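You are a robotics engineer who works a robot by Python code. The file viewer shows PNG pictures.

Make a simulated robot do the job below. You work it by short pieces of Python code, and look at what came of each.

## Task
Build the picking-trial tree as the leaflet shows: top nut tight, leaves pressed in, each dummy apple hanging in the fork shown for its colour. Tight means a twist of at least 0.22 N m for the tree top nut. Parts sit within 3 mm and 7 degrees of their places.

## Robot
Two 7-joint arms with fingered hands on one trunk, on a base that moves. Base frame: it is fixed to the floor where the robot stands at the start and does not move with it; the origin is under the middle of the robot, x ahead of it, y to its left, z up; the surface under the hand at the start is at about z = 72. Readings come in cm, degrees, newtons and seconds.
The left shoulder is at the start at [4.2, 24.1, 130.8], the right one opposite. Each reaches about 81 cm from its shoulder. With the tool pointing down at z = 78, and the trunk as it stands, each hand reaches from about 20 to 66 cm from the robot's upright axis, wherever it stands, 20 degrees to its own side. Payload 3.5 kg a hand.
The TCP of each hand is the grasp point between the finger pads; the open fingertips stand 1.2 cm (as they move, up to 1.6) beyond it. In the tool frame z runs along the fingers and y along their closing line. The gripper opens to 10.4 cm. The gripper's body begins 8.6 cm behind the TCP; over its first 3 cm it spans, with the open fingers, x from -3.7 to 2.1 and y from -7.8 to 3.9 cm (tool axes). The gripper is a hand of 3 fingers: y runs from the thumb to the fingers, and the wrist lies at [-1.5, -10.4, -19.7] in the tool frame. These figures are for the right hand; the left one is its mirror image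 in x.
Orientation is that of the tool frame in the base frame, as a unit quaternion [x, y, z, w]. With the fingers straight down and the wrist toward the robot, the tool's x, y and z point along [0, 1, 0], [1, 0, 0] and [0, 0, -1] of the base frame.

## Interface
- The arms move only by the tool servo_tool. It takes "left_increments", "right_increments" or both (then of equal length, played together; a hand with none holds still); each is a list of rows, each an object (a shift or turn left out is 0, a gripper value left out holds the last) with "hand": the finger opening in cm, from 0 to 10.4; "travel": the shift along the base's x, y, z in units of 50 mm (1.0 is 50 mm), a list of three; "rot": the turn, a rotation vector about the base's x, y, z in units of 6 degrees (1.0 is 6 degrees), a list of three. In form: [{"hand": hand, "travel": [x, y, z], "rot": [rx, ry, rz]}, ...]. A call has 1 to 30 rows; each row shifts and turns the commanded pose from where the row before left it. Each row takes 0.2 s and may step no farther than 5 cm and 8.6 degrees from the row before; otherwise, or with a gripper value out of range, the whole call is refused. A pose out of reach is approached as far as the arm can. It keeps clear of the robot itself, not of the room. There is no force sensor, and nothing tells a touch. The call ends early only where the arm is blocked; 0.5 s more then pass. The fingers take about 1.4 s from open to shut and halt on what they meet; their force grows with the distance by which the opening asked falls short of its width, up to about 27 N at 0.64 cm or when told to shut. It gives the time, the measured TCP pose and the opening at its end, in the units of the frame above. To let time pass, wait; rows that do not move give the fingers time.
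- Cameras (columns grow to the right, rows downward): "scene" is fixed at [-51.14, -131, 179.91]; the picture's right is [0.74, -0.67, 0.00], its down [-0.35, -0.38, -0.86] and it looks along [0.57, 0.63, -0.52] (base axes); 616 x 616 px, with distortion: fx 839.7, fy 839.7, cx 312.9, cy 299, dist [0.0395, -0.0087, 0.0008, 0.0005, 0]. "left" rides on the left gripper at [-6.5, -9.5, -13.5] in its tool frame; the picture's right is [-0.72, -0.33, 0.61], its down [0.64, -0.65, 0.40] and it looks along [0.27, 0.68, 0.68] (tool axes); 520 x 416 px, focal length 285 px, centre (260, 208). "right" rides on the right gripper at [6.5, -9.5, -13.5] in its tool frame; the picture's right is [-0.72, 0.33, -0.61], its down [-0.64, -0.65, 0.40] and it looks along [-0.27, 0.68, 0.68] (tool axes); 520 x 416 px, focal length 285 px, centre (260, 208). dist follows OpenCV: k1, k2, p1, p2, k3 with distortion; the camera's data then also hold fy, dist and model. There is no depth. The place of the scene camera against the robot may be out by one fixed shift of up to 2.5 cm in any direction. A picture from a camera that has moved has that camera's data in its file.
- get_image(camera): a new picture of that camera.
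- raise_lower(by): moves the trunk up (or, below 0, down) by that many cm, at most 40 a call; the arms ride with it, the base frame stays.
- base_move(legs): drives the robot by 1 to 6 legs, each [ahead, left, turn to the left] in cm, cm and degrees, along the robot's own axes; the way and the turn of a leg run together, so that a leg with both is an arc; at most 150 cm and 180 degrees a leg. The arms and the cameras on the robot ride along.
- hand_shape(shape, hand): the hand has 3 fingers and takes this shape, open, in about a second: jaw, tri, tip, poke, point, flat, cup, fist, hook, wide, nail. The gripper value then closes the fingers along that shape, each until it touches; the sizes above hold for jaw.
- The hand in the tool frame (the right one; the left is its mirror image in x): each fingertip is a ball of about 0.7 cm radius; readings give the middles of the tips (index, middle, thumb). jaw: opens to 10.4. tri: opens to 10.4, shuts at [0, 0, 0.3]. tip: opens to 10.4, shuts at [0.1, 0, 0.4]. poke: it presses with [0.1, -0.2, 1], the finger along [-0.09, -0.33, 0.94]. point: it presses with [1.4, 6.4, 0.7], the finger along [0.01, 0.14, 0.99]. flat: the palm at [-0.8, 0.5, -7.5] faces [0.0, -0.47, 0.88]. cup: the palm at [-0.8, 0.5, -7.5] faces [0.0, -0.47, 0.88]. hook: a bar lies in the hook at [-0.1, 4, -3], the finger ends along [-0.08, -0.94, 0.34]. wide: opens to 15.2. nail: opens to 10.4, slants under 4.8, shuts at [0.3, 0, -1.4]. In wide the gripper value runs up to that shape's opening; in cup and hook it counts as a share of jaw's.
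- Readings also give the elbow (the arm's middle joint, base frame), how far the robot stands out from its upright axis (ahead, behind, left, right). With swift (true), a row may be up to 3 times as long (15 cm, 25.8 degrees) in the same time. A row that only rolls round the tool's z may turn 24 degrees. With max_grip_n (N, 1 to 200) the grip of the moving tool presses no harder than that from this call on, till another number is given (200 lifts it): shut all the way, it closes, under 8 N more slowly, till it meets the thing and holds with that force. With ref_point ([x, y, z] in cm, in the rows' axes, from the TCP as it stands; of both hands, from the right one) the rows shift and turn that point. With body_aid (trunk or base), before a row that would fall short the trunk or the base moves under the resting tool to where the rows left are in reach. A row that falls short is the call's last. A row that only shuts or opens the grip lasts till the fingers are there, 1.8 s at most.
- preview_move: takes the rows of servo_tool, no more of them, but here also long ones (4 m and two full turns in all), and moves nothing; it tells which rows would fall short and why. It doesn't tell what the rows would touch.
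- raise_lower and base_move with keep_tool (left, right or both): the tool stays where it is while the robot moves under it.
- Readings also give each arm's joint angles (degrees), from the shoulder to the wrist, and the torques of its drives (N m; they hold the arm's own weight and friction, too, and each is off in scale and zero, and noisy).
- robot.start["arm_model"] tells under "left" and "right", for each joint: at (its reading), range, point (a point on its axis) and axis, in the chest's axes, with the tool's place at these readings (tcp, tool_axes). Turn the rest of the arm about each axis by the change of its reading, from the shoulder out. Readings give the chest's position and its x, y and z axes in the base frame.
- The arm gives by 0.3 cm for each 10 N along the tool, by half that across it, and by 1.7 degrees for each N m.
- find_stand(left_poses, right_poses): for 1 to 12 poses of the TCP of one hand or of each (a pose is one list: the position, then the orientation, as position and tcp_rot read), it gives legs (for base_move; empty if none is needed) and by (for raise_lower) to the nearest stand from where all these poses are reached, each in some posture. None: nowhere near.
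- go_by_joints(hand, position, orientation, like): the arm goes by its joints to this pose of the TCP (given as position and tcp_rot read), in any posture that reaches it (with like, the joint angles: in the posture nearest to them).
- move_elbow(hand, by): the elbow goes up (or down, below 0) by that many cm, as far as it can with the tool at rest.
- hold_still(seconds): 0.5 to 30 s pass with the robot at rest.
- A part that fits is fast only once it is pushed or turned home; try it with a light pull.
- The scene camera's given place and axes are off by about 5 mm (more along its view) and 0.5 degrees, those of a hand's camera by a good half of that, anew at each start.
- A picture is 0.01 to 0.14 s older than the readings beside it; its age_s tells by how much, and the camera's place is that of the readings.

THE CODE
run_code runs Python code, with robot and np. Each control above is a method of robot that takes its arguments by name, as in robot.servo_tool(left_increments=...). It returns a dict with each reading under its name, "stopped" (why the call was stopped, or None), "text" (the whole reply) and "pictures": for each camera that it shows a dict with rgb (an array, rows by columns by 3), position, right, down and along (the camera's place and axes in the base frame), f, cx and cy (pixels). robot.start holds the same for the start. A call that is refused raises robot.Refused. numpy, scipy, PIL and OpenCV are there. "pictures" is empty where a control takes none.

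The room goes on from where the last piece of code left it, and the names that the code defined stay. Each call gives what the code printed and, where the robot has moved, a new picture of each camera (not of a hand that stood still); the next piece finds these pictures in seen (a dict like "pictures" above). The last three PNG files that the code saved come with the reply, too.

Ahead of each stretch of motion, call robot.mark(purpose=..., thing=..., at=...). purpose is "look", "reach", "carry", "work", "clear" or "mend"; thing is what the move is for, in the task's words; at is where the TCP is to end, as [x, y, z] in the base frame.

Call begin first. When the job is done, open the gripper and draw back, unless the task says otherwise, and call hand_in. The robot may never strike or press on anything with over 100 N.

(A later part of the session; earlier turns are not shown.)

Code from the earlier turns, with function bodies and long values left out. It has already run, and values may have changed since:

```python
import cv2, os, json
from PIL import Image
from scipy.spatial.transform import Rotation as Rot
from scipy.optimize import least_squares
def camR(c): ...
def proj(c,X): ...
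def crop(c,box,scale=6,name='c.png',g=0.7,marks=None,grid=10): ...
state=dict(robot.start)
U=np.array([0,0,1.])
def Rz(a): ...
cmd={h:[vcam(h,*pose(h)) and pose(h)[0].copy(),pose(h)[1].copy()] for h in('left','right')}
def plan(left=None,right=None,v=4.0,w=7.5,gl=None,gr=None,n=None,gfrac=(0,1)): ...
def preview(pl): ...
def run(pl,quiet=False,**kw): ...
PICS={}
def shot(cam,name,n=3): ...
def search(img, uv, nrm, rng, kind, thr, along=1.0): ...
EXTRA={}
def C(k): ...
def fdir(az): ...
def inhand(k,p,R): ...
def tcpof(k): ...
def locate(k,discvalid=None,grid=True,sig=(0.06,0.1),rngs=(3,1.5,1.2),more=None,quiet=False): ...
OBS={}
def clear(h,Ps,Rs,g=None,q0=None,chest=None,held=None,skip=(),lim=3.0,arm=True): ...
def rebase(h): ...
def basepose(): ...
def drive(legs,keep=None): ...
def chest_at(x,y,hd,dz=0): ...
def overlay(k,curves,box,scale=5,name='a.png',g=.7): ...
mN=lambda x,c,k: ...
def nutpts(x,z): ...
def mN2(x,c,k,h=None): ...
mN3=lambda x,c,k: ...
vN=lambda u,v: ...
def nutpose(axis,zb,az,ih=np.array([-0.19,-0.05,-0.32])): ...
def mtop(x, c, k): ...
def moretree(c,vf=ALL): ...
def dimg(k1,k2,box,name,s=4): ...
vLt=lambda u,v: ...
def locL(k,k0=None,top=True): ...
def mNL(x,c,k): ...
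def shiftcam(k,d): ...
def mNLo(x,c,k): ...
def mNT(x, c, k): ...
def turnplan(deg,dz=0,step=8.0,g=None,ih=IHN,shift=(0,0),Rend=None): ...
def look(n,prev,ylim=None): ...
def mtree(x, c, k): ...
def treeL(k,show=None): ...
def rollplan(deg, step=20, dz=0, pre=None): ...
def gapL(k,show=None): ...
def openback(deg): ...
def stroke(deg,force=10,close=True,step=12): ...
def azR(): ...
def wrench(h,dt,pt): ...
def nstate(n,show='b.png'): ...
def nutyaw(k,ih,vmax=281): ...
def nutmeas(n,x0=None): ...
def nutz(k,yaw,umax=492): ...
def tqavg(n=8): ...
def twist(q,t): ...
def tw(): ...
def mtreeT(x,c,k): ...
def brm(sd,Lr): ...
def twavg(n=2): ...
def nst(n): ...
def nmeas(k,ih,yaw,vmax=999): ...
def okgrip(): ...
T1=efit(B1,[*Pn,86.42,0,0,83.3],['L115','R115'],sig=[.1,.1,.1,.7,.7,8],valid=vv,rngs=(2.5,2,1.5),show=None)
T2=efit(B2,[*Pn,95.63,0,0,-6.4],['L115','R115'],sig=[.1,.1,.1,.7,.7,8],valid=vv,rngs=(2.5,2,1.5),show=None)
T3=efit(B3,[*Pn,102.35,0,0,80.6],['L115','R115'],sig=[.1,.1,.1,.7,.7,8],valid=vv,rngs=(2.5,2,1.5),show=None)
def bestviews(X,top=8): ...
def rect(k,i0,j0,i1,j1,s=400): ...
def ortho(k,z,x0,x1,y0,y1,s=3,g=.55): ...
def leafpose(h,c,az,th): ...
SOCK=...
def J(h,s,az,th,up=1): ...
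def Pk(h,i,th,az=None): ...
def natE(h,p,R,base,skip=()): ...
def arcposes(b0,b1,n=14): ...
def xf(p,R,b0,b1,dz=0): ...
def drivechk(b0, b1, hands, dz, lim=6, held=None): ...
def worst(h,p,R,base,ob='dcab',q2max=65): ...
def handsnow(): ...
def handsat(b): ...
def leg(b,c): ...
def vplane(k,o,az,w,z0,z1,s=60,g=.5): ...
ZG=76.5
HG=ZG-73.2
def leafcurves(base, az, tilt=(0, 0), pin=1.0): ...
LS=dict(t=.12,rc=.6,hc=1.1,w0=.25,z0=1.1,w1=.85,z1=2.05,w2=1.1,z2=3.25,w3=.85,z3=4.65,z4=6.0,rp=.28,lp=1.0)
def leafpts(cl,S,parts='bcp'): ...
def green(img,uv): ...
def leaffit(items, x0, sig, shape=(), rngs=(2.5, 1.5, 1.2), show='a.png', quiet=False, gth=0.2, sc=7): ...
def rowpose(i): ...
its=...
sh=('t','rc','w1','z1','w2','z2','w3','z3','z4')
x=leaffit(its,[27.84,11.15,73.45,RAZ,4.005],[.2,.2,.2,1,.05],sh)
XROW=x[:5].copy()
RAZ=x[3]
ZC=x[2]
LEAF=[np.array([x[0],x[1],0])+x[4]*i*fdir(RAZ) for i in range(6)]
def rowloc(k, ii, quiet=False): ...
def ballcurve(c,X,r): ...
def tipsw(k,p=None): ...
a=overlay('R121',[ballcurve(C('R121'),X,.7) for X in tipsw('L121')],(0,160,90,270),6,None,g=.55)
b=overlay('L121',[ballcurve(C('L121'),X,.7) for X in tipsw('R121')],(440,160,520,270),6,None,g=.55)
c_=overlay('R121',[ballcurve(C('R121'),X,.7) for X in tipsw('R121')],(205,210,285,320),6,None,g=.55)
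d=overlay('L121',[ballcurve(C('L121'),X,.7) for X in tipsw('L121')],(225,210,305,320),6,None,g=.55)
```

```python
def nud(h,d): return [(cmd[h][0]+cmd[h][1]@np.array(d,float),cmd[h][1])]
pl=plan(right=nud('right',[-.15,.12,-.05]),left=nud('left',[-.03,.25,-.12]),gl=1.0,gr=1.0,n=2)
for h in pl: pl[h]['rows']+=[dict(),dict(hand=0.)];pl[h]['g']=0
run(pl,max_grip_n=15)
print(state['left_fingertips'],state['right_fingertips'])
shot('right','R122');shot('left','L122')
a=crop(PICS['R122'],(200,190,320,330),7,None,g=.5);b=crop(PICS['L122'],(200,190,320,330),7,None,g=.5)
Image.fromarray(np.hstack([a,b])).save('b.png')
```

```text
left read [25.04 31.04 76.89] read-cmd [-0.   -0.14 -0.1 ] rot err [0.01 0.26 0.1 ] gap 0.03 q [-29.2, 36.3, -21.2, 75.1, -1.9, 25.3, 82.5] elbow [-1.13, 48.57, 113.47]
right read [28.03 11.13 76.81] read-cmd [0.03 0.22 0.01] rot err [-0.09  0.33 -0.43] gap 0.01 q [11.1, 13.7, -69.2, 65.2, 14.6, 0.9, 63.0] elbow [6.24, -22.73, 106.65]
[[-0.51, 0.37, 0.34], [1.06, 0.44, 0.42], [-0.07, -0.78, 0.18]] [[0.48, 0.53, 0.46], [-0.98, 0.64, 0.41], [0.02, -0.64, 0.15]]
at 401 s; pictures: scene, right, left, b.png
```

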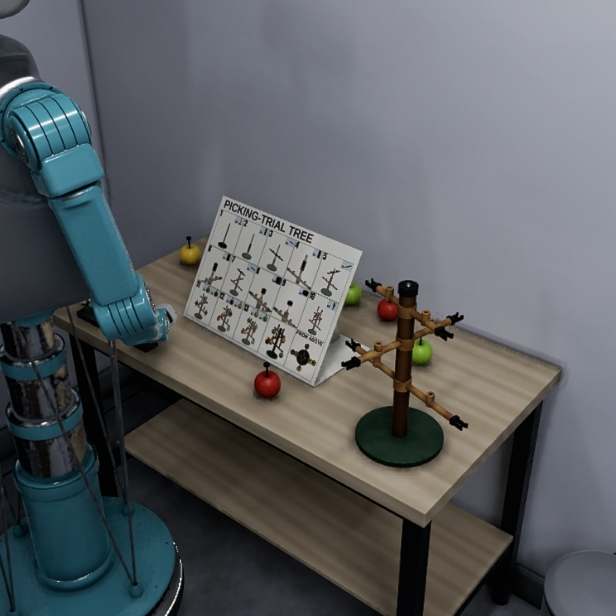

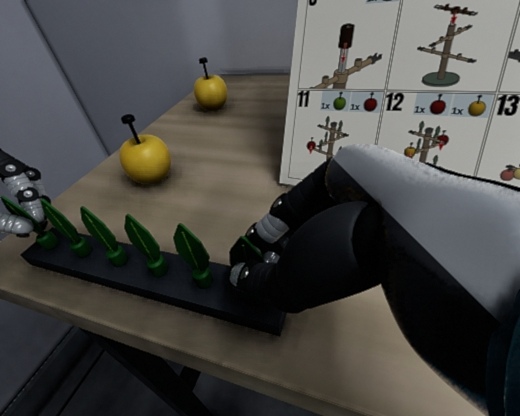

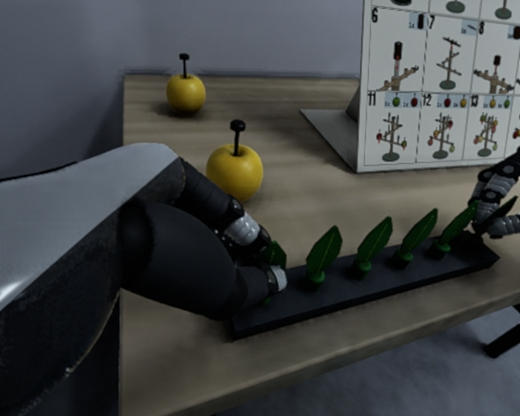

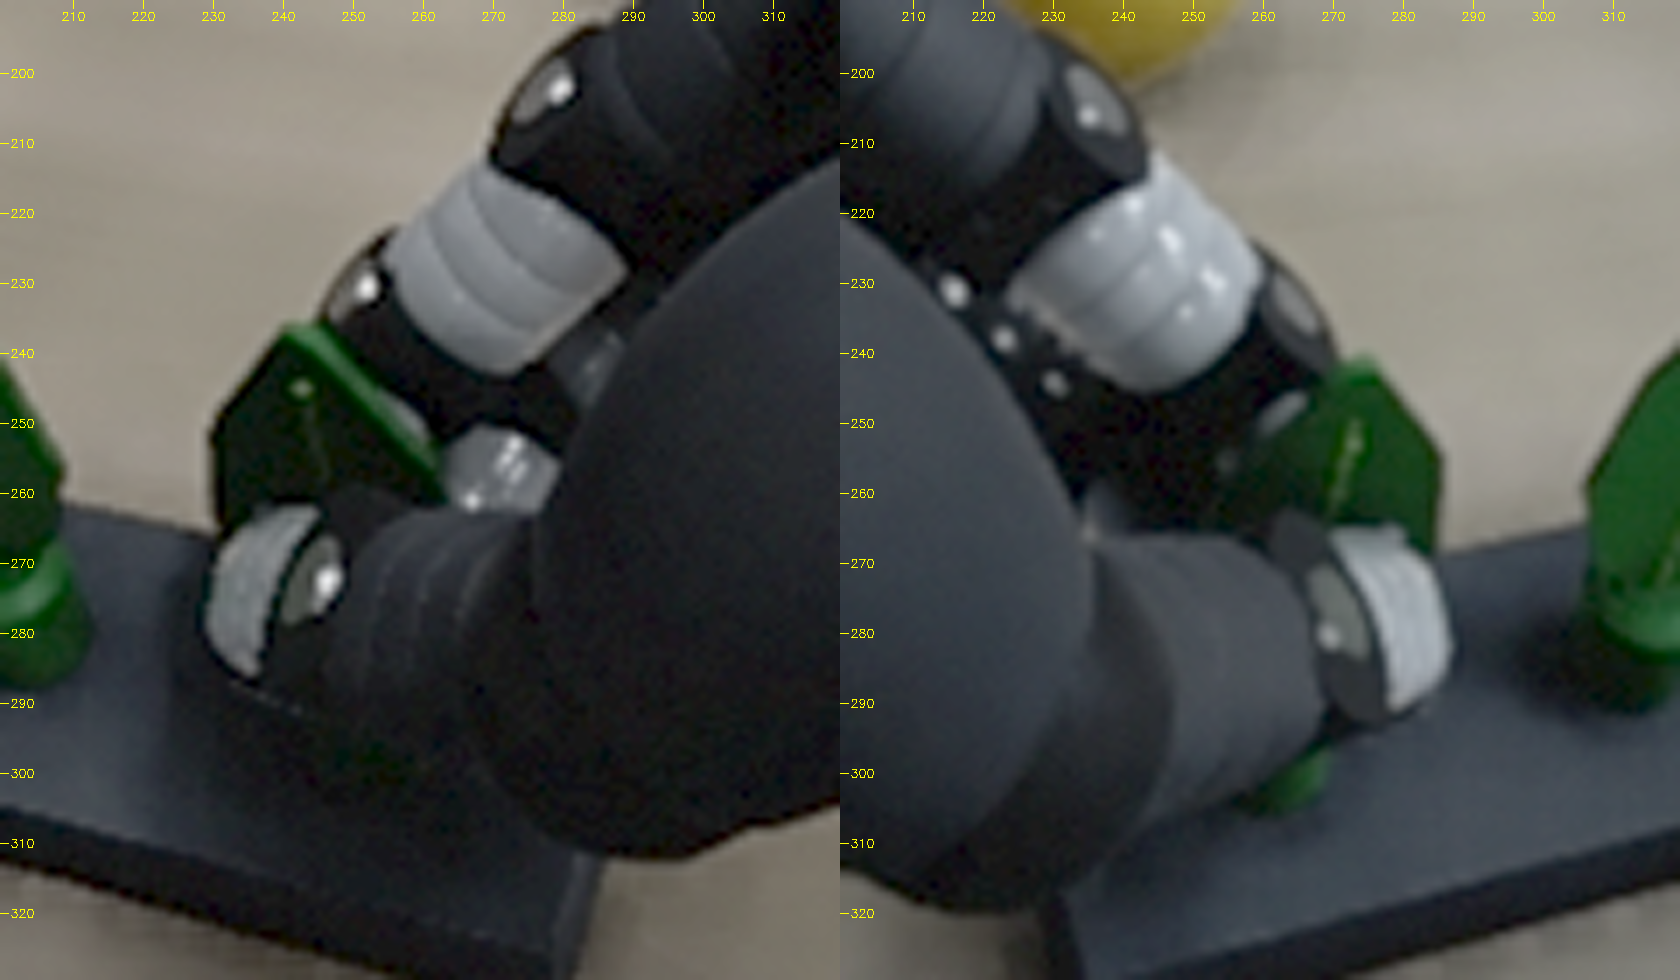

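```python
for k in('R122','L122'): locate(k,None,grid=True,rngs=(5,3,1.5,1.2),sig=(.12,.2))
its=[(k,rowpose(i),'bc') for k,ii in(('R122',(1,2,3,4)),('L122',(4,3,2,1))) for i in ii]
x=leaffit(its,XROW,[.3,.3,.1,1,.01],rngs=(4,2.5,1.5,1.2),show=None);print(x-XROW)
def freepose(p0,R0): return lambda x:(p0+x[:3],Rot.from_rotvec(x[3:6],degrees=True).as_matrix()@R0)
a=crop(PICS['R122'],(0,160,90,280),8,None,g=.5);b=crop(PICS['L122'],(440,160,520,280),8,None,g=.5)
Image.fromarray(np.hstack([a,b])).save('b.png')
a=overlay('R122',leafcurves(LEAF[5]+73.3*U,RAZ),(0,160,90,280),6,None,g=.5);b=overlay('L122',leafcurves(LEAF[0]+73.3*U,RAZ),(440,160,520,280),6,None,g=.5)
c_=overlay('R122',leafcurves(LEAF[0]+73.3*U,RAZ),(215,210,295,330),6,None,g=.4);d=overlay('L122',leafcurves(LEAF[5]+73.3*U,RAZ),(225,210,305,330),6,None,g=.4)
Image.fromarray(np.hstack([a,b,c_,d])).save('a.png')
```

```text
locate R122 [ 0.   -0.05  0.08 -0.1   0.07 -0.06] [35] med 0.11
locate L122 [ 0.03  0.12  0.03 -0.02 -0.04 -0.02] [150] med 0.13
leaf [27.91, 11.142, 73.564, 98.191, 3.981] sd [0.004, 0.006, 0.007, 0.023, 0.002] {} [('R122', 66, 0.17), ('R122', 67, 0.19), ('R122', 63, 0.19), ('R122', 58, 0.13), ('L122', 37, 0.3), ('L122', 45, 0.48), ('L122', 50, 0.53), ('L122', 54, 0.5)]
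[ 0.05 -0.04  0.14 -0.33 -0.03]
at 401 s; pictures: b.png, a.png
```

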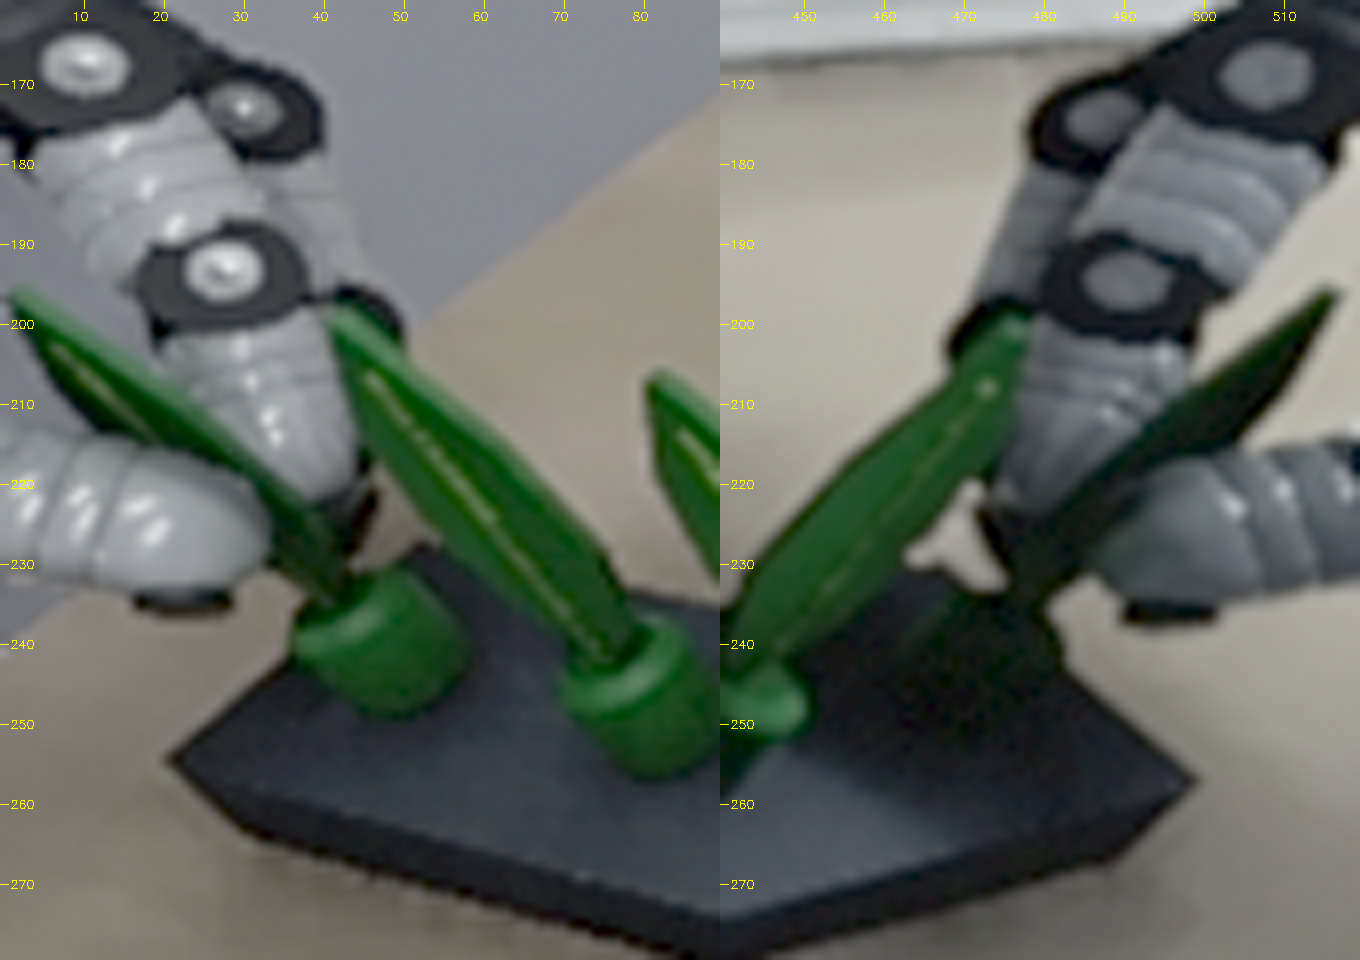

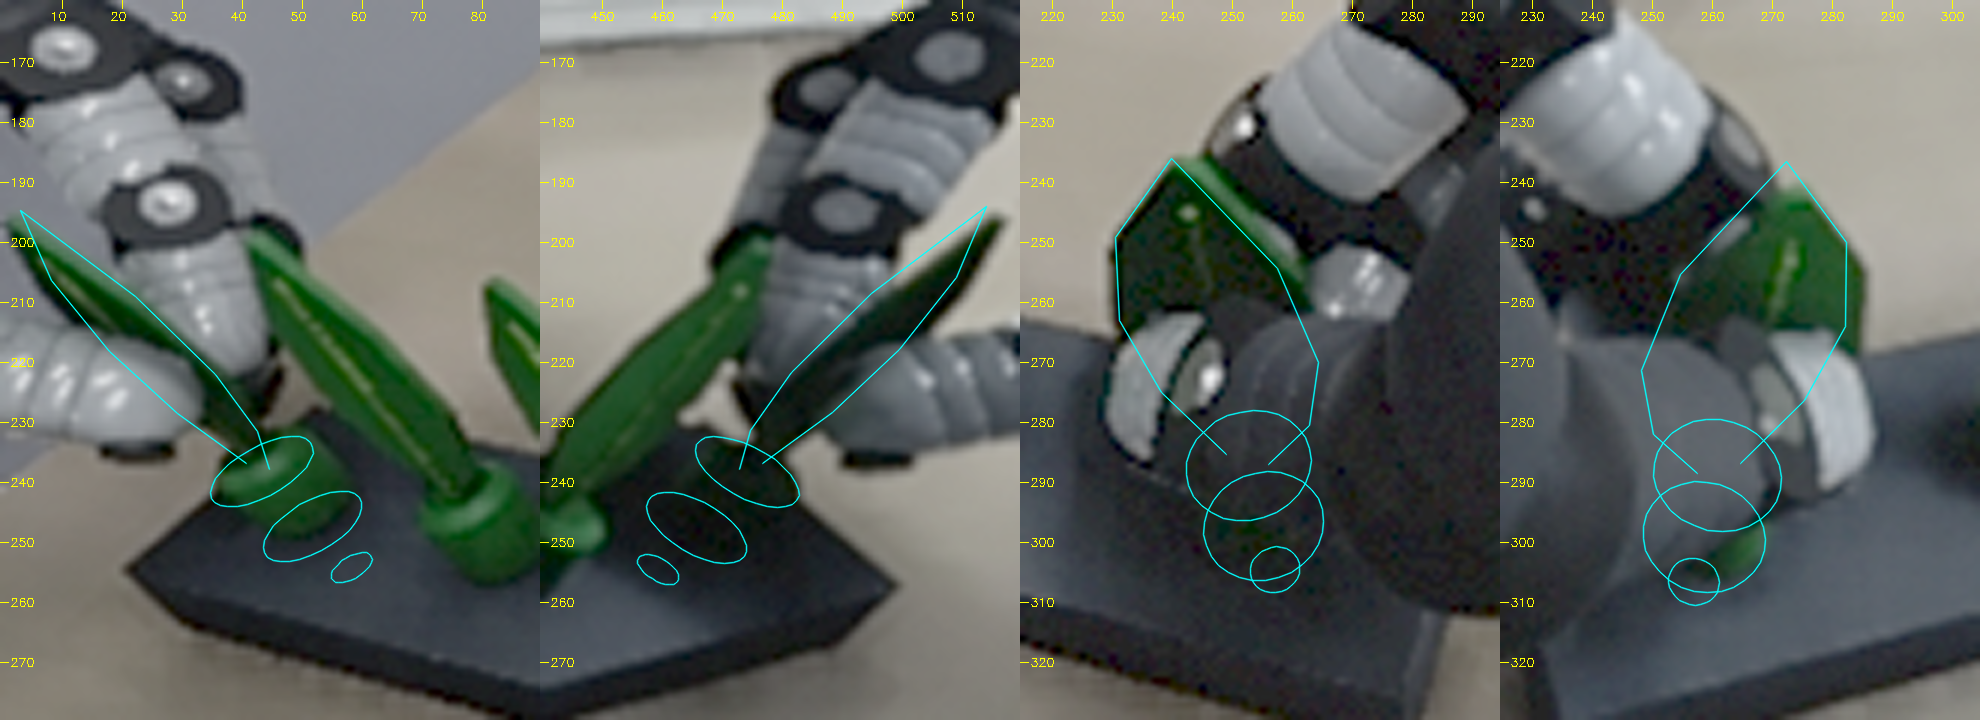

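```python
robot.mark(purpose='carry',thing='leaves',at=[float(x) for x in SOCK['Lm']+HG*U])
def up(h,d): return [(cmd[h][0]+U*d,cmd[h][1])]
run(plan(right=up('right',3.0),left=up('left',3.0),v=1.0))
shot('right','R123');shot('left','L123')
a=crop(PICS['R123'],(0,160,90,300),6,None,g=.5);b=crop(PICS['L123'],(430,160,520,300),6,None,g=.5)
c_=crop(PICS['R123'],(215,210,295,350),6,None,g=.4);d=crop(PICS['L123'],(225,210,305,350),6,None,g=.4)
Image.fromarray(np.hstack([a,b,c_,d])).save('a.png')
```

```text
left read [25.01 31.15 79.89] read-cmd [-0.03 -0.03 -0.1 ] rot err [0.04 0.3  0.17] gap 0.02 q [-34.9, 39.6, -18.0, 85.2, -0.3, 20.5, 82.6] elbow [-2.41, 50.29, 115.37]
right read [28.   11.1  79.89] read-cmd [0.   0.19 0.09] rot err [-0.09  0.33 -0.43] gap 0.01 q [9.1, 17.2, -66.5, 76.2, 14.1, -6.4, 62.4] elbow [5.34, -24.51, 106.7]
at 402 s; pictures: scene, right, left
```

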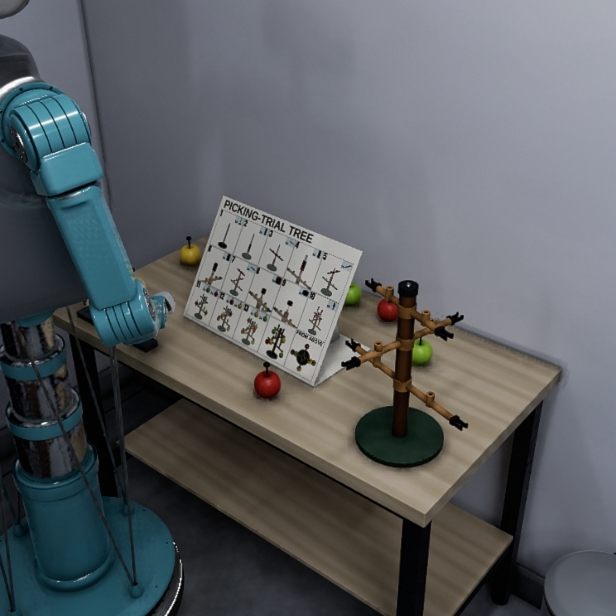

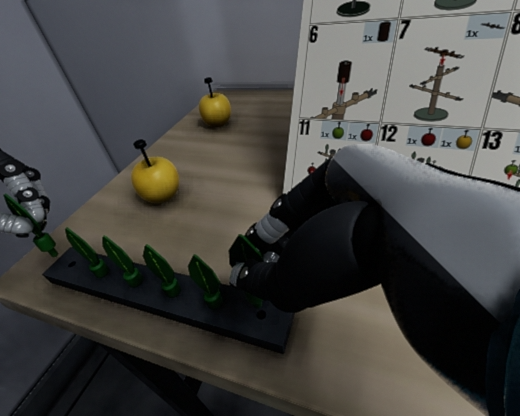

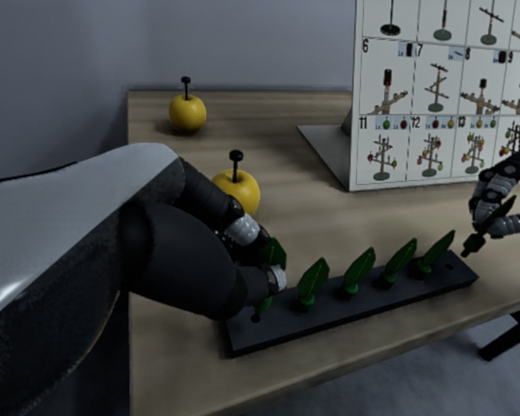

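View a.png

```text
The path a.png is not an absolute path, it should start with `/`. Maybe you meant /a.png?
```

```python
a=crop(PICS['R123'],(0,180,90,290),7,None,g=.5);b=crop(PICS['L123'],(440,180,520,290),7,None,g=.5)
c_=crop(PICS['R123'],(225,220,285,330),7,None,g=.4);d=crop(PICS['L123'],(235,220,295,330),7,None,g=.4)
Image.fromarray(np.hstack([a,b])).save('a.png');Image.fromarray(np.hstack([c_,d])).save('b.png')
```

```text
at 402 s; pictures: a.png, b.png
```

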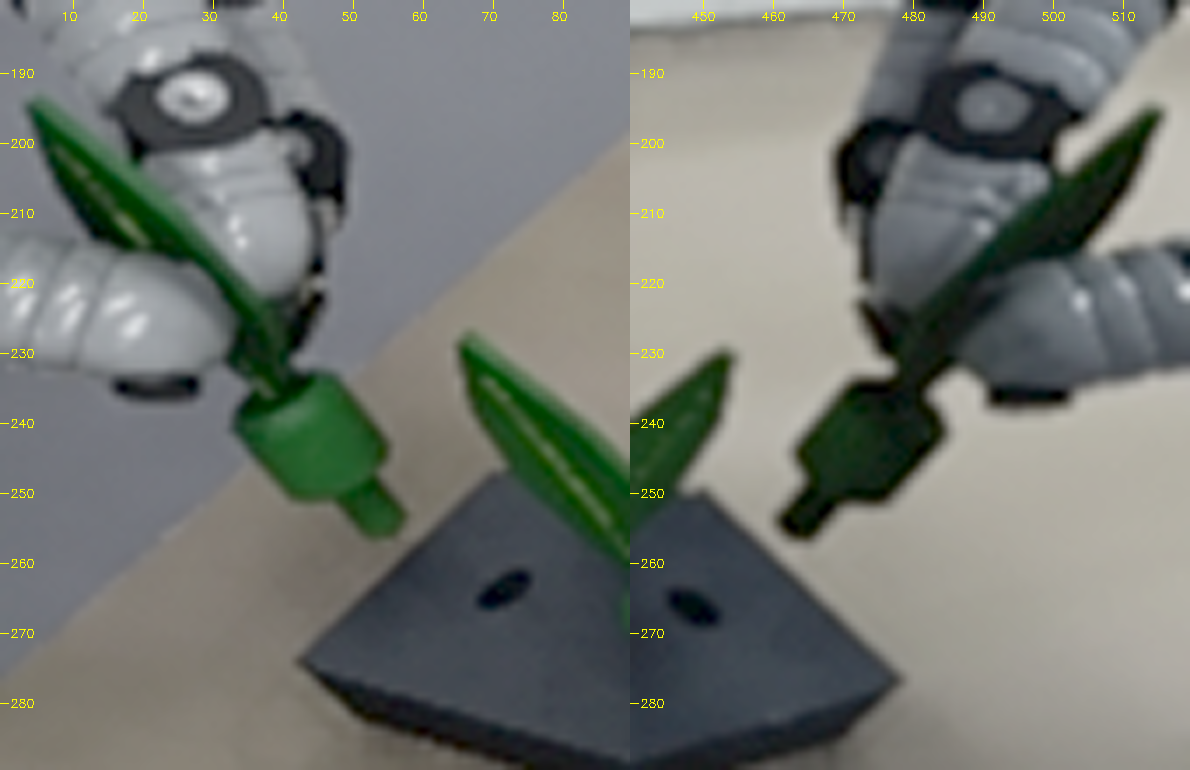

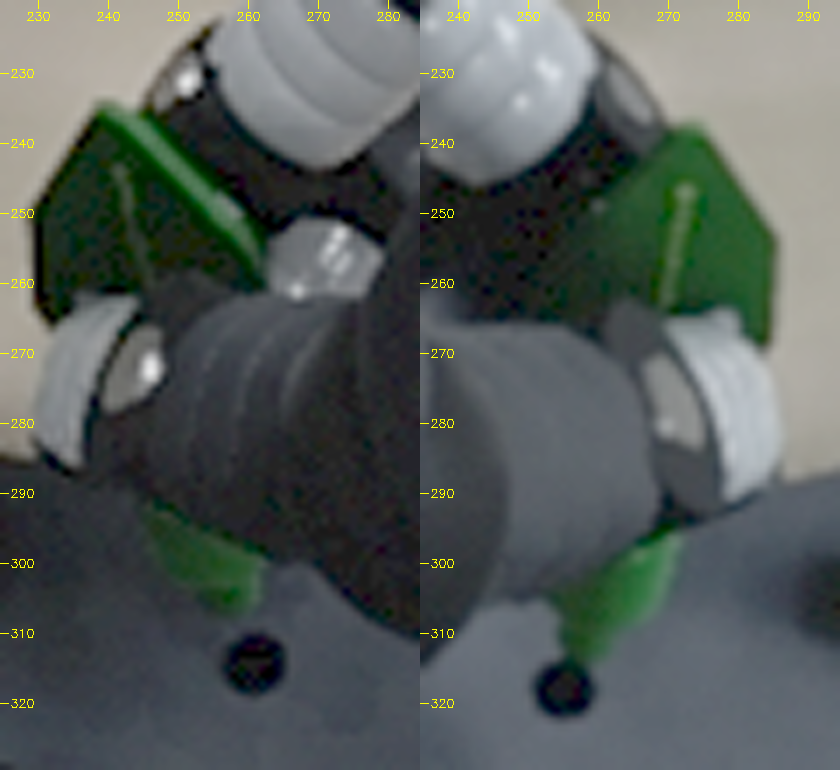

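```python
def movecam(k,d):
    EXTRA[k]=EXTRA.get(k,np.zeros(6)).copy();EXTRA[k][:3]+=camR(C(k))@np.array(d)
def rowlocate(k,ii):
    locate(k,None,grid=True,rngs=(5,3,1.5,1.2),sig=(.12,.2),quiet=True)
    d=leaffit([(k,(lambda i:lambda x:(LEAF[i]+ZC*U+x[:3],Rz(RAZ)))(i),'bc') for i in ii],[0,0,0],[.15]*3,rngs=(4,2.5,1.5,1.2),show=None);movecam(k,-d)
rowlocate('R123',(1,2,3,4));rowlocate('L123',(4,3,2,1))
IH={}
def fitheld(h,own,others,p0,R0,shape=(),show='a.png',sig=(.2,.2,.2,3,3,3),rngs=(4,2.5,1.5,1.2)):
    # pose about the grip point
    pf=lambda x:(lambda R:(p0+R0[:,2]*3+x[:3]-R[:,2]*3,R))(Rot.from_rotvec(x[3:6],degrees=True).as_matrix()@R0)
    x=leaffit([(k,pf,'bcp') for k in [own]+others],np.zeros(6),sig,shape,rngs=rngs,show=show);p,R=pf(x)
    ih=inhand(own,p,R);print(h,'collar',p,'pin tip',p-R[:,2]*LS['lp'],'axis',R[:,2].round(3),'tilt',np.degrees(np.arccos(R[2,2])).round(1),'yaw',np.degrees(np.arctan2(R[1,0],R[0,0])).round(1),'in hand',ih[0]);return p,R,ih,x
LS['rp']=.28
p,R,IH['left'],x=fitheld('left','L123',['R123'],LEAF[5]+(ZC+3)*U,Rz(RAZ),('rp','lp'),'a.png')
p,R,IH['right'],x=fitheld('right','R123',['L123'],LEAF[0]+(ZC+3)*U,Rz(RAZ),('rp','lp'),'b.png')
```

```text
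leaf [0.239, 0.145, -0.076] sd [0.006, 0.013, 0.015] {} [('R123', 56, 0.16), ('R123', 63, 0.14), ('R123', 60, 0.17), ('R123', 61, 0.17)]
leaf [0.01, -0.038, -0.078] sd [0.009, 0.01, 0.014] {} [('L123', 58, 0.13), ('L123', 56, 0.09), ('L123', 56, 0.11), ('L123', 47, 0.16)]
leaf [-0.275, 0.055, 0.14, 0.163, 2.881, -0.835] sd [0.004, 0.005, 0.011, 0.122, 0.084, 0.36] {'rp': 0.285, 'lp': 1.094} [('L123', 39, 0.26), ('R123', 69, 0.08)]
left collar [24.46 31.08 76.57] pin tip [24.41 31.08 75.57] axis [ 0.05 -0.    1.  ] tilt 2.9 yaw 97.7 in hand [ 2.47 -0.37  2.23]
leaf [-0.17, -0.081, 0.131, -1.174, 1.409, 1.913] sd [0.006, 0.007, 0.013, 0.153, 0.133, 0.498] {'rp': 0.322, 'lp': 1.047} [('R123', 25, 0.17), ('L123', 39, 0.24)]
right collar [27.61 11.04 76.56] pin tip [27.59 11.02 75.56] axis [0.02 0.02 1.  ] tilt 1.8 yaw 100.5 in hand [-2.49 -0.22  2.28]
at 402 s; pictures: a.png, b.png
```

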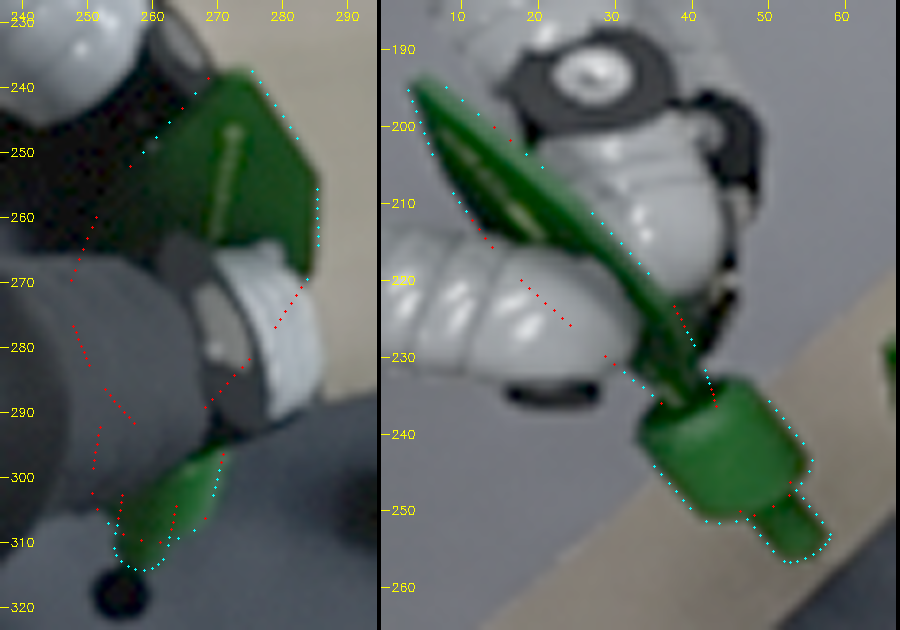

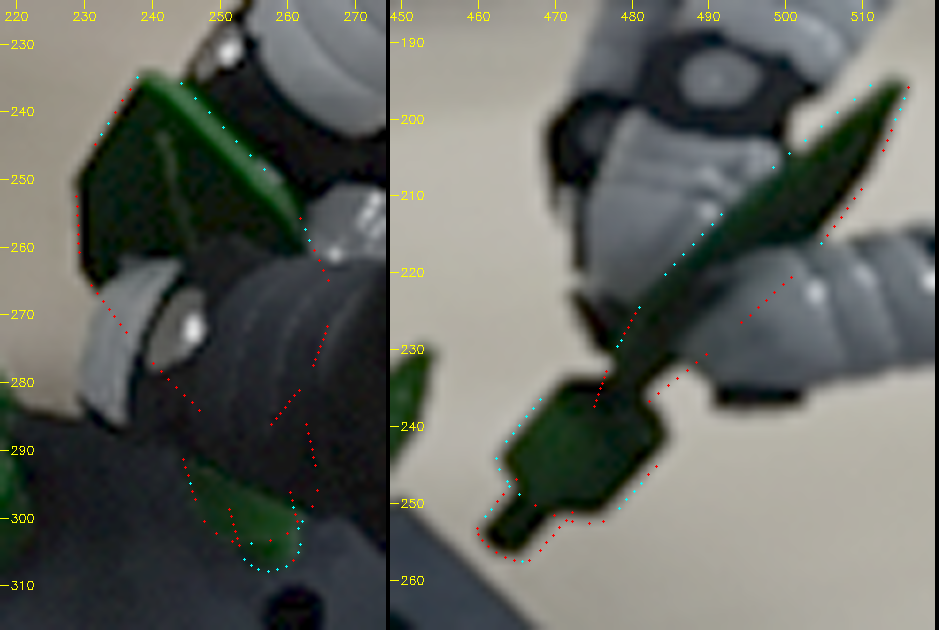

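```python
LS['rp']=.29;LS['lp']=1.05
def heldleaf(h):
    p,R=IH[h];return np.array([[*(p+R[:,2]*z),r] for z,r in((-.8,.3),(.5,.7),(2.3,.9),(3.3,1.2),(4.6,1.0),(5.7,.45))])
def leaf_to(h,collar,az):
    # hand pose that puts the held leaf's collar bottom at 'collar', upright, blade along az (mod 180)
    p,R=IH[h];best=None
    for a in(az,az+180):
        Rh=Rz(a)@R.T;sc=Rh[:,2]@fdir(az)+Rh[:,0]@fdir(az)*(1 if h=='right' else -1)
        if best is None or sc>best[0]: best=(sc,Rh)
    Rh=best[1];return np.array(collar)-Rh@p,Rh
for k in('leaf0','leaf5'): OBS.pop(k)
B=(0.5,-40,-7.3);b0=basepose()
hR=leaf_to('right',SOCK['Lm']+2.6*U,82.7);hL=leaf_to('left',SOCK['Lp']+2.6*U,262.7);print(hR[0],hL[0])
tR=(np.array([25,-5,90.]),hR[1]);tL=(np.array([31,17,90.]),hL[1])
pl=plan(right=[(cmd['right'][0]+[-.3,-3,4],cmd['right'][1]),tR],left=[(cmd['left'][0]+[2,-1,6],cmd['left'][1]),tL],v=3.5)
H={h:heldleaf(h) for h in IH}
qs={h:clear(h,pl[h]['P'],pl[h]['R'],held=H[h]) for h in pl};preview(pl)
drivechk(b0,B,{'right':(*tR,qs['right'],0),'left':(*tL,qs['left'],0)},5,held=H)
sv={h:cmd[h] for h in cmd};cmd['right']=list(xf(*tR,b0,B));cmd['left']=list(xf(*tL,b0,B))
pl2=plan(right=[(np.array([34,-59,92.5]),hR[1]),hR],left=[(np.array([41,-37.5,93.]),hL[1]),hL],v=3)
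for h in pl2: clear(h,pl2[h]['P'],pl2[h]['R'],held=H[h],q0=qs[h],chest=chest_at(*B,5))
cmd.update(sv)
```

```text
[ 45.33 -56.78  93.23] [ 47.33 -41.79  93.19]
left clearances {('holder', 'held'): (2.4, 0), ('leaf4', 'hand'): (1.8, 0), ('leaf4', 'held'): (1.9, 0)} end q [-15.  50. -38. 111.   1.  -6.  85.] max ik err 0.0 elbow [  6.1   52.38 115.39]
right clearances {('holder', 'held'): (2.1, 0), ('leaf1', 'hand'): (1.8, 0), ('leaf1', 'held'): (1.9, 0)} end q [-22.  39. -35. 115.   5. -13.  71.] max ik err 0.0 elbow [ -9.   -33.91 112.67]
every row is in reach
left fingertips at the last pose, as now bent (base frame): [[31.3, 16.3, 90.0], [31.6, 17.2, 88.9], [30.2, 16.9, 89.7]]
right fingertips at the last pose, as now bent (base frame): [[25.6, -4.3, 90.1], [25.6, -5.3, 89.0], [24.4, -4.5, 89.8]]
drive {('base', 'dcab'): (8.4, 0), ('base', 'carton'): (28.2, 13), ('axis', 'table'): (23.0, 0), ('right', 't2'): (3.9, 'hand', 11)}
left clearances {('t3', 'hand'): (1.2, 10), ('t1s0', 'held'): (1.3, 11), ('t1', 'held'): (2.5, 11)} end q [ 29.  34. -62.  91.  21. -19.  82.] max ik err 0.0 elbow [ 21.95  -3.58 112.75]
right clearances {('t3', 'hand'): (1.6, 11), ('t1s1', 'held'): (1.3, 11), ('t1', 'held'): (2.5, 11)} end q [ 30.  44. -63.  92.  36. -13.  73.] max ik err 0.0 elbow [ 10.49 -84.77 115.5 ]
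at 402 s; pictures: scene
```

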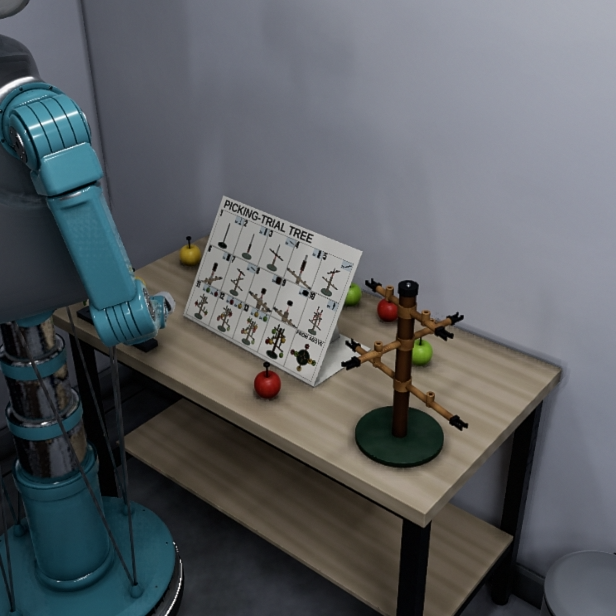

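```python
run(pl)
drive([leg(basepose(),B)])
rebase('left');rebase('right')
shot('right','R124');shot('left','L124');shot('scene','S124')
```

```text
left read [31.06 16.98 90.01] read-cmd [ 0.06 -0.02  0.01] rot err [-0.03  0.15 -0.01] gap 0.01 q [-15.3, 49.4, -37.9, 111.0, 3.2, -6.2, 83.2] elbow [6.26, 52.21, 115.24]
right read [24.94 -4.83 89.99] read-cmd [-0.06  0.17 -0.01] rot err [-0.14 -0.11 -0.21] gap 0.01 q [-23.1, 38.0, -34.3, 115.4, 6.3, -13.8, 69.1] elbow [-9.31, -33.5, 112.64]
base [ 0.87  6.85 -7.3 ] -> [  0.49 -39.72  -7.2 ] stopped None chest [1.76, -39.74, 136.04] t 407.3
left read [ 30.65 -29.45  89.83] read-cmd [ 0.05  0.07 -0.17] rot err [-0.1   0.16 -0.29] gap 0.01 q [-15.4, 49.4, -37.9, 111.0, 3.2, -6.2, 83.2] elbow [6.01, 6.1, 115.32]
right read [ 24.52 -51.33  90.01] read-cmd [-0.12  0.2   0.01] rot err [-0.23  0.07 -0.49] gap 0.01 q [-23.0, 38.0, -34.3, 115.3, 6.3, -13.8, 69.0] elbow [-9.96, -80.02, 112.4]
at 407 s; pictures: scene, right, left
```

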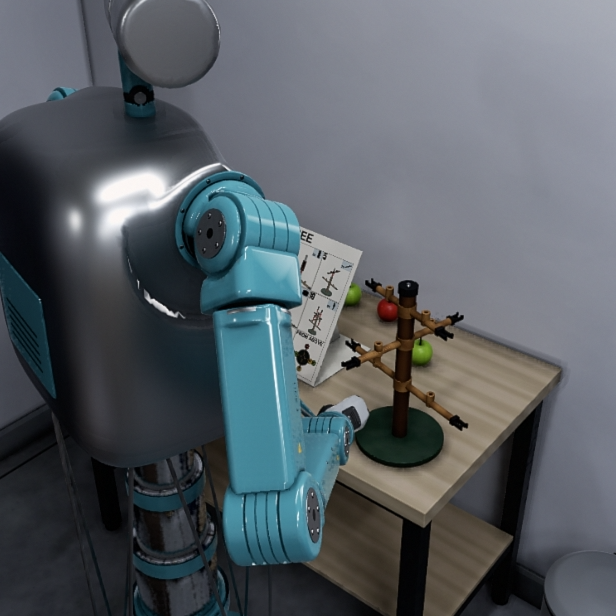

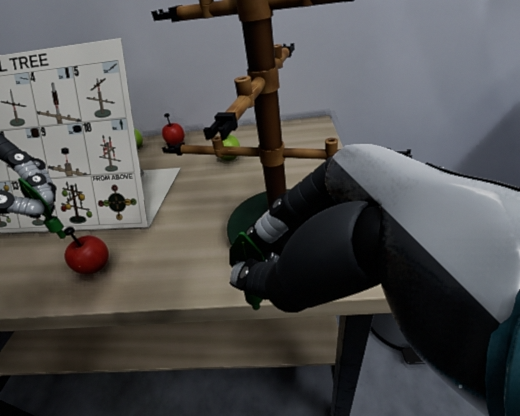

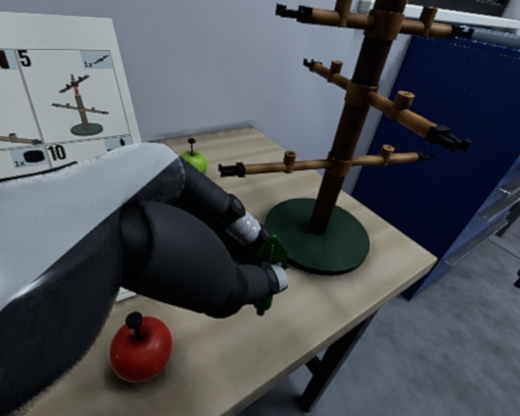

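```python
for k in('R124','L124'): locate(k,None,grid=True,rngs=(5,3,1.5,1.2),sig=(.12,.2))
print(T1,T2,T3)
t=np.linspace(0,2*np.pi,30)
def ring(c,r): return np.array(c)+r*np.c_[np.cos(t),np.sin(t),0*t]
cv=[ring(s,.74) for s in SOCK.values()]+[ring(s,.3) for s in SOCK.values()]
a=overlay('R124',cv,(150,0,360,200),4,None,g=.6);b=overlay('L124',cv,(210,0,480,200),4,None,g=.6)
Image.fromarray(np.hstack([a,b])).save('a.png')
print([(s,bestviews(SOCK[s],4)) for s in('Tm','Lp','Mn')])
```

```text
locate R124 [-0.03 -0.01 -0.09 -0.01 -0.13 -0.19] [159] med 0.06
locate L124 [ 0.12  0.1  -0.15  0.07 -0.04  0.08] [39] med 0.14
[ 46.13 -49.24  86.44   0.12   0.17  82.72] [ 46.14 -49.22  95.62   0.01   0.3   -6.43] [ 46.18 -49.24 102.34   0.05  -0.03  80.52]
[('Tm', [(np.float64(31.5), 'R9', [417.0, 101.0]), (np.float64(28.2), 'R30', [449.0, 107.0]), (np.float64(23.8), 'R48', [356.0, 319.0]), (np.float64(20.5), 'R67', [191.0, 353.0])]), ('Lp', [(np.float64(17.6), 'R11', [139.0, 161.0]), (np.float64(17.4), 'R10', [141.0, 163.0]), (np.float64(16.2), 'L26', [147.0, 275.0]), (np.float64(16.1), 'L25', [148.0, 274.0])]), ('Mn', [(np.float64(73.9), 'R11', [148.0, 15.0]), (np.float64(70.1), 'R10', [155.0, 29.0]), (np.float64(46.8), 'L26', [214.0, 227.0]), (np.float64(45.5), 'L25', [218.0, 226.0])])]
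at 407 s; pictures: a.png
```

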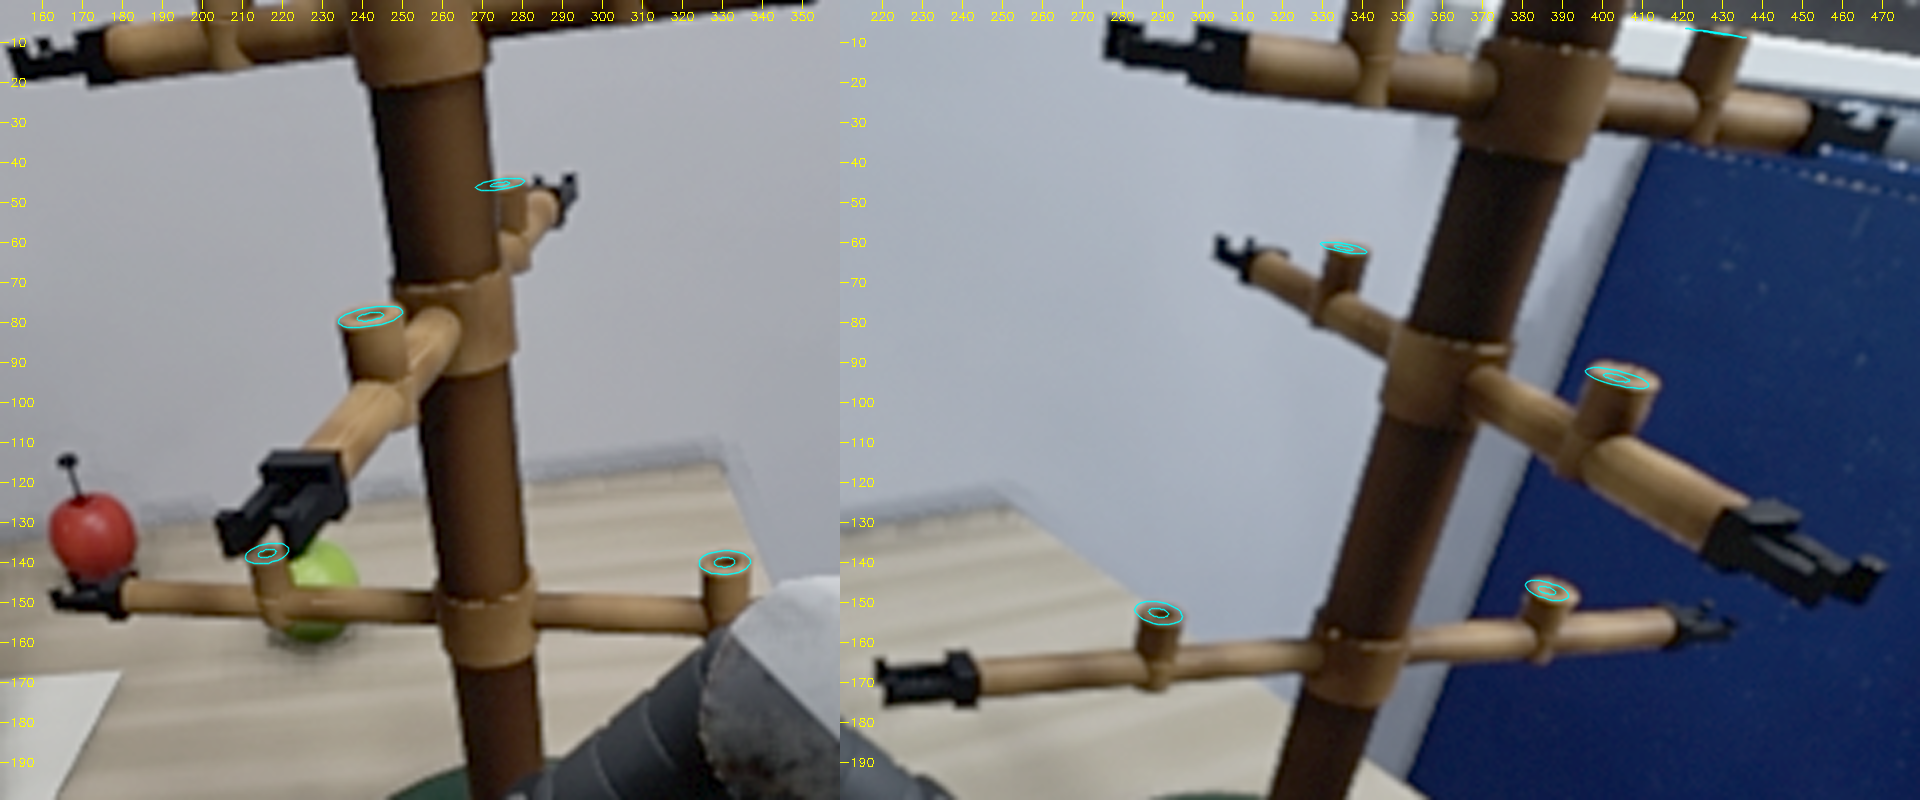

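```python
hR=leaf_to('right',SOCK['Lm']+2.1*U,82.7);hL=leaf_to('left',SOCK['Lp']+2.1*U,262.7)
pl=plan(right=[(np.array([30,-57,91.5]),hR[1]),(np.array([40,-58,92.8]),hR[1]),hR],left=[(np.array([42,-38.5,92.7]),hL[1]),hL],v=3)
for h in pl: clear(h,pl[h]['P'],pl[h]['R'],held=H[h])
robot.mark(purpose='carry',thing='leaves',at=[float(x) for x in hR[0]-2.1*U])
run(pl)
shot('right','R125');shot('left','L125')
```

```text
left clearances {('t1', 'held'): (2.0, 10), ('t1s0', 'held'): (0.8, 10), ('t3', 'hand'): (1.4, 9)} end q [ 28.  33. -61.  89.  22. -18.  80.] max ik err 0.0 elbow [ 21.71  -3.88 112.55]
right clearances {('t1s1', 'held'): (0.8, 10), ('t3', 'hand'): (1.8, 9), ('t1', 'held'): (2.0, 10)} end q [ 31.  43. -65.  90.  39. -11.  71.] max ik err 0.0 elbow [ 10.55 -84.18 115.86]
left read [ 47.31 -41.97  92.85] read-cmd [-0.02 -0.18  0.16] rot err [ 0.15  0.04 -0.23] gap 0.01 q [27.5, 32.2, -60.0, 89.4, 23.6, -18.7, 77.2] elbow [21.58, -4.14, 112.21]
right read [ 45.23 -56.71  92.65] read-cmd [-0.1   0.07 -0.08] rot err [-0.13  0.12  0.07] gap 0.01 q [30.3, 43.2, -64.2, 90.0, 40.5, -11.2, 68.3] elbow [10.48, -84.11, 115.38]
at 411 s; pictures: scene, right, left
```

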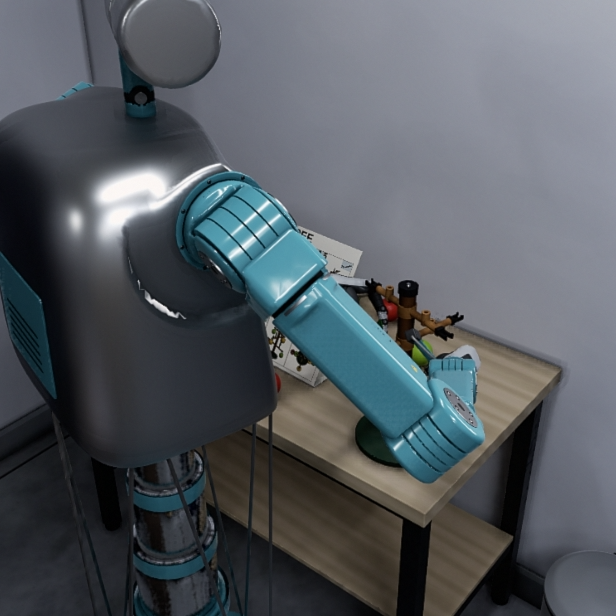

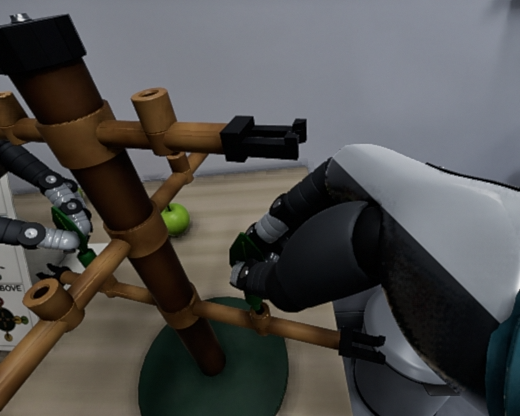

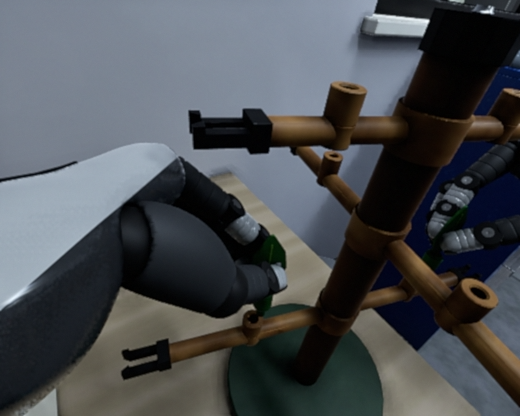

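```python
a=crop(PICS['R125'],(235,280,290,340),14,None,g=.45);b=crop(PICS['L125'],(230,283,285,343),14,None,g=.45)
Image.fromarray(np.hstack([a,b])).save('a.png')
a=crop(PICS['R125'],(120,75,185,135),12,None,g=.6);b=crop(PICS['R125'],(10,268,75,328),12,None,g=.6)
Image.fromarray(np.hstack([a,b])).save('b.png')
```

```text
at 411 s; pictures: a.png, b.png
```

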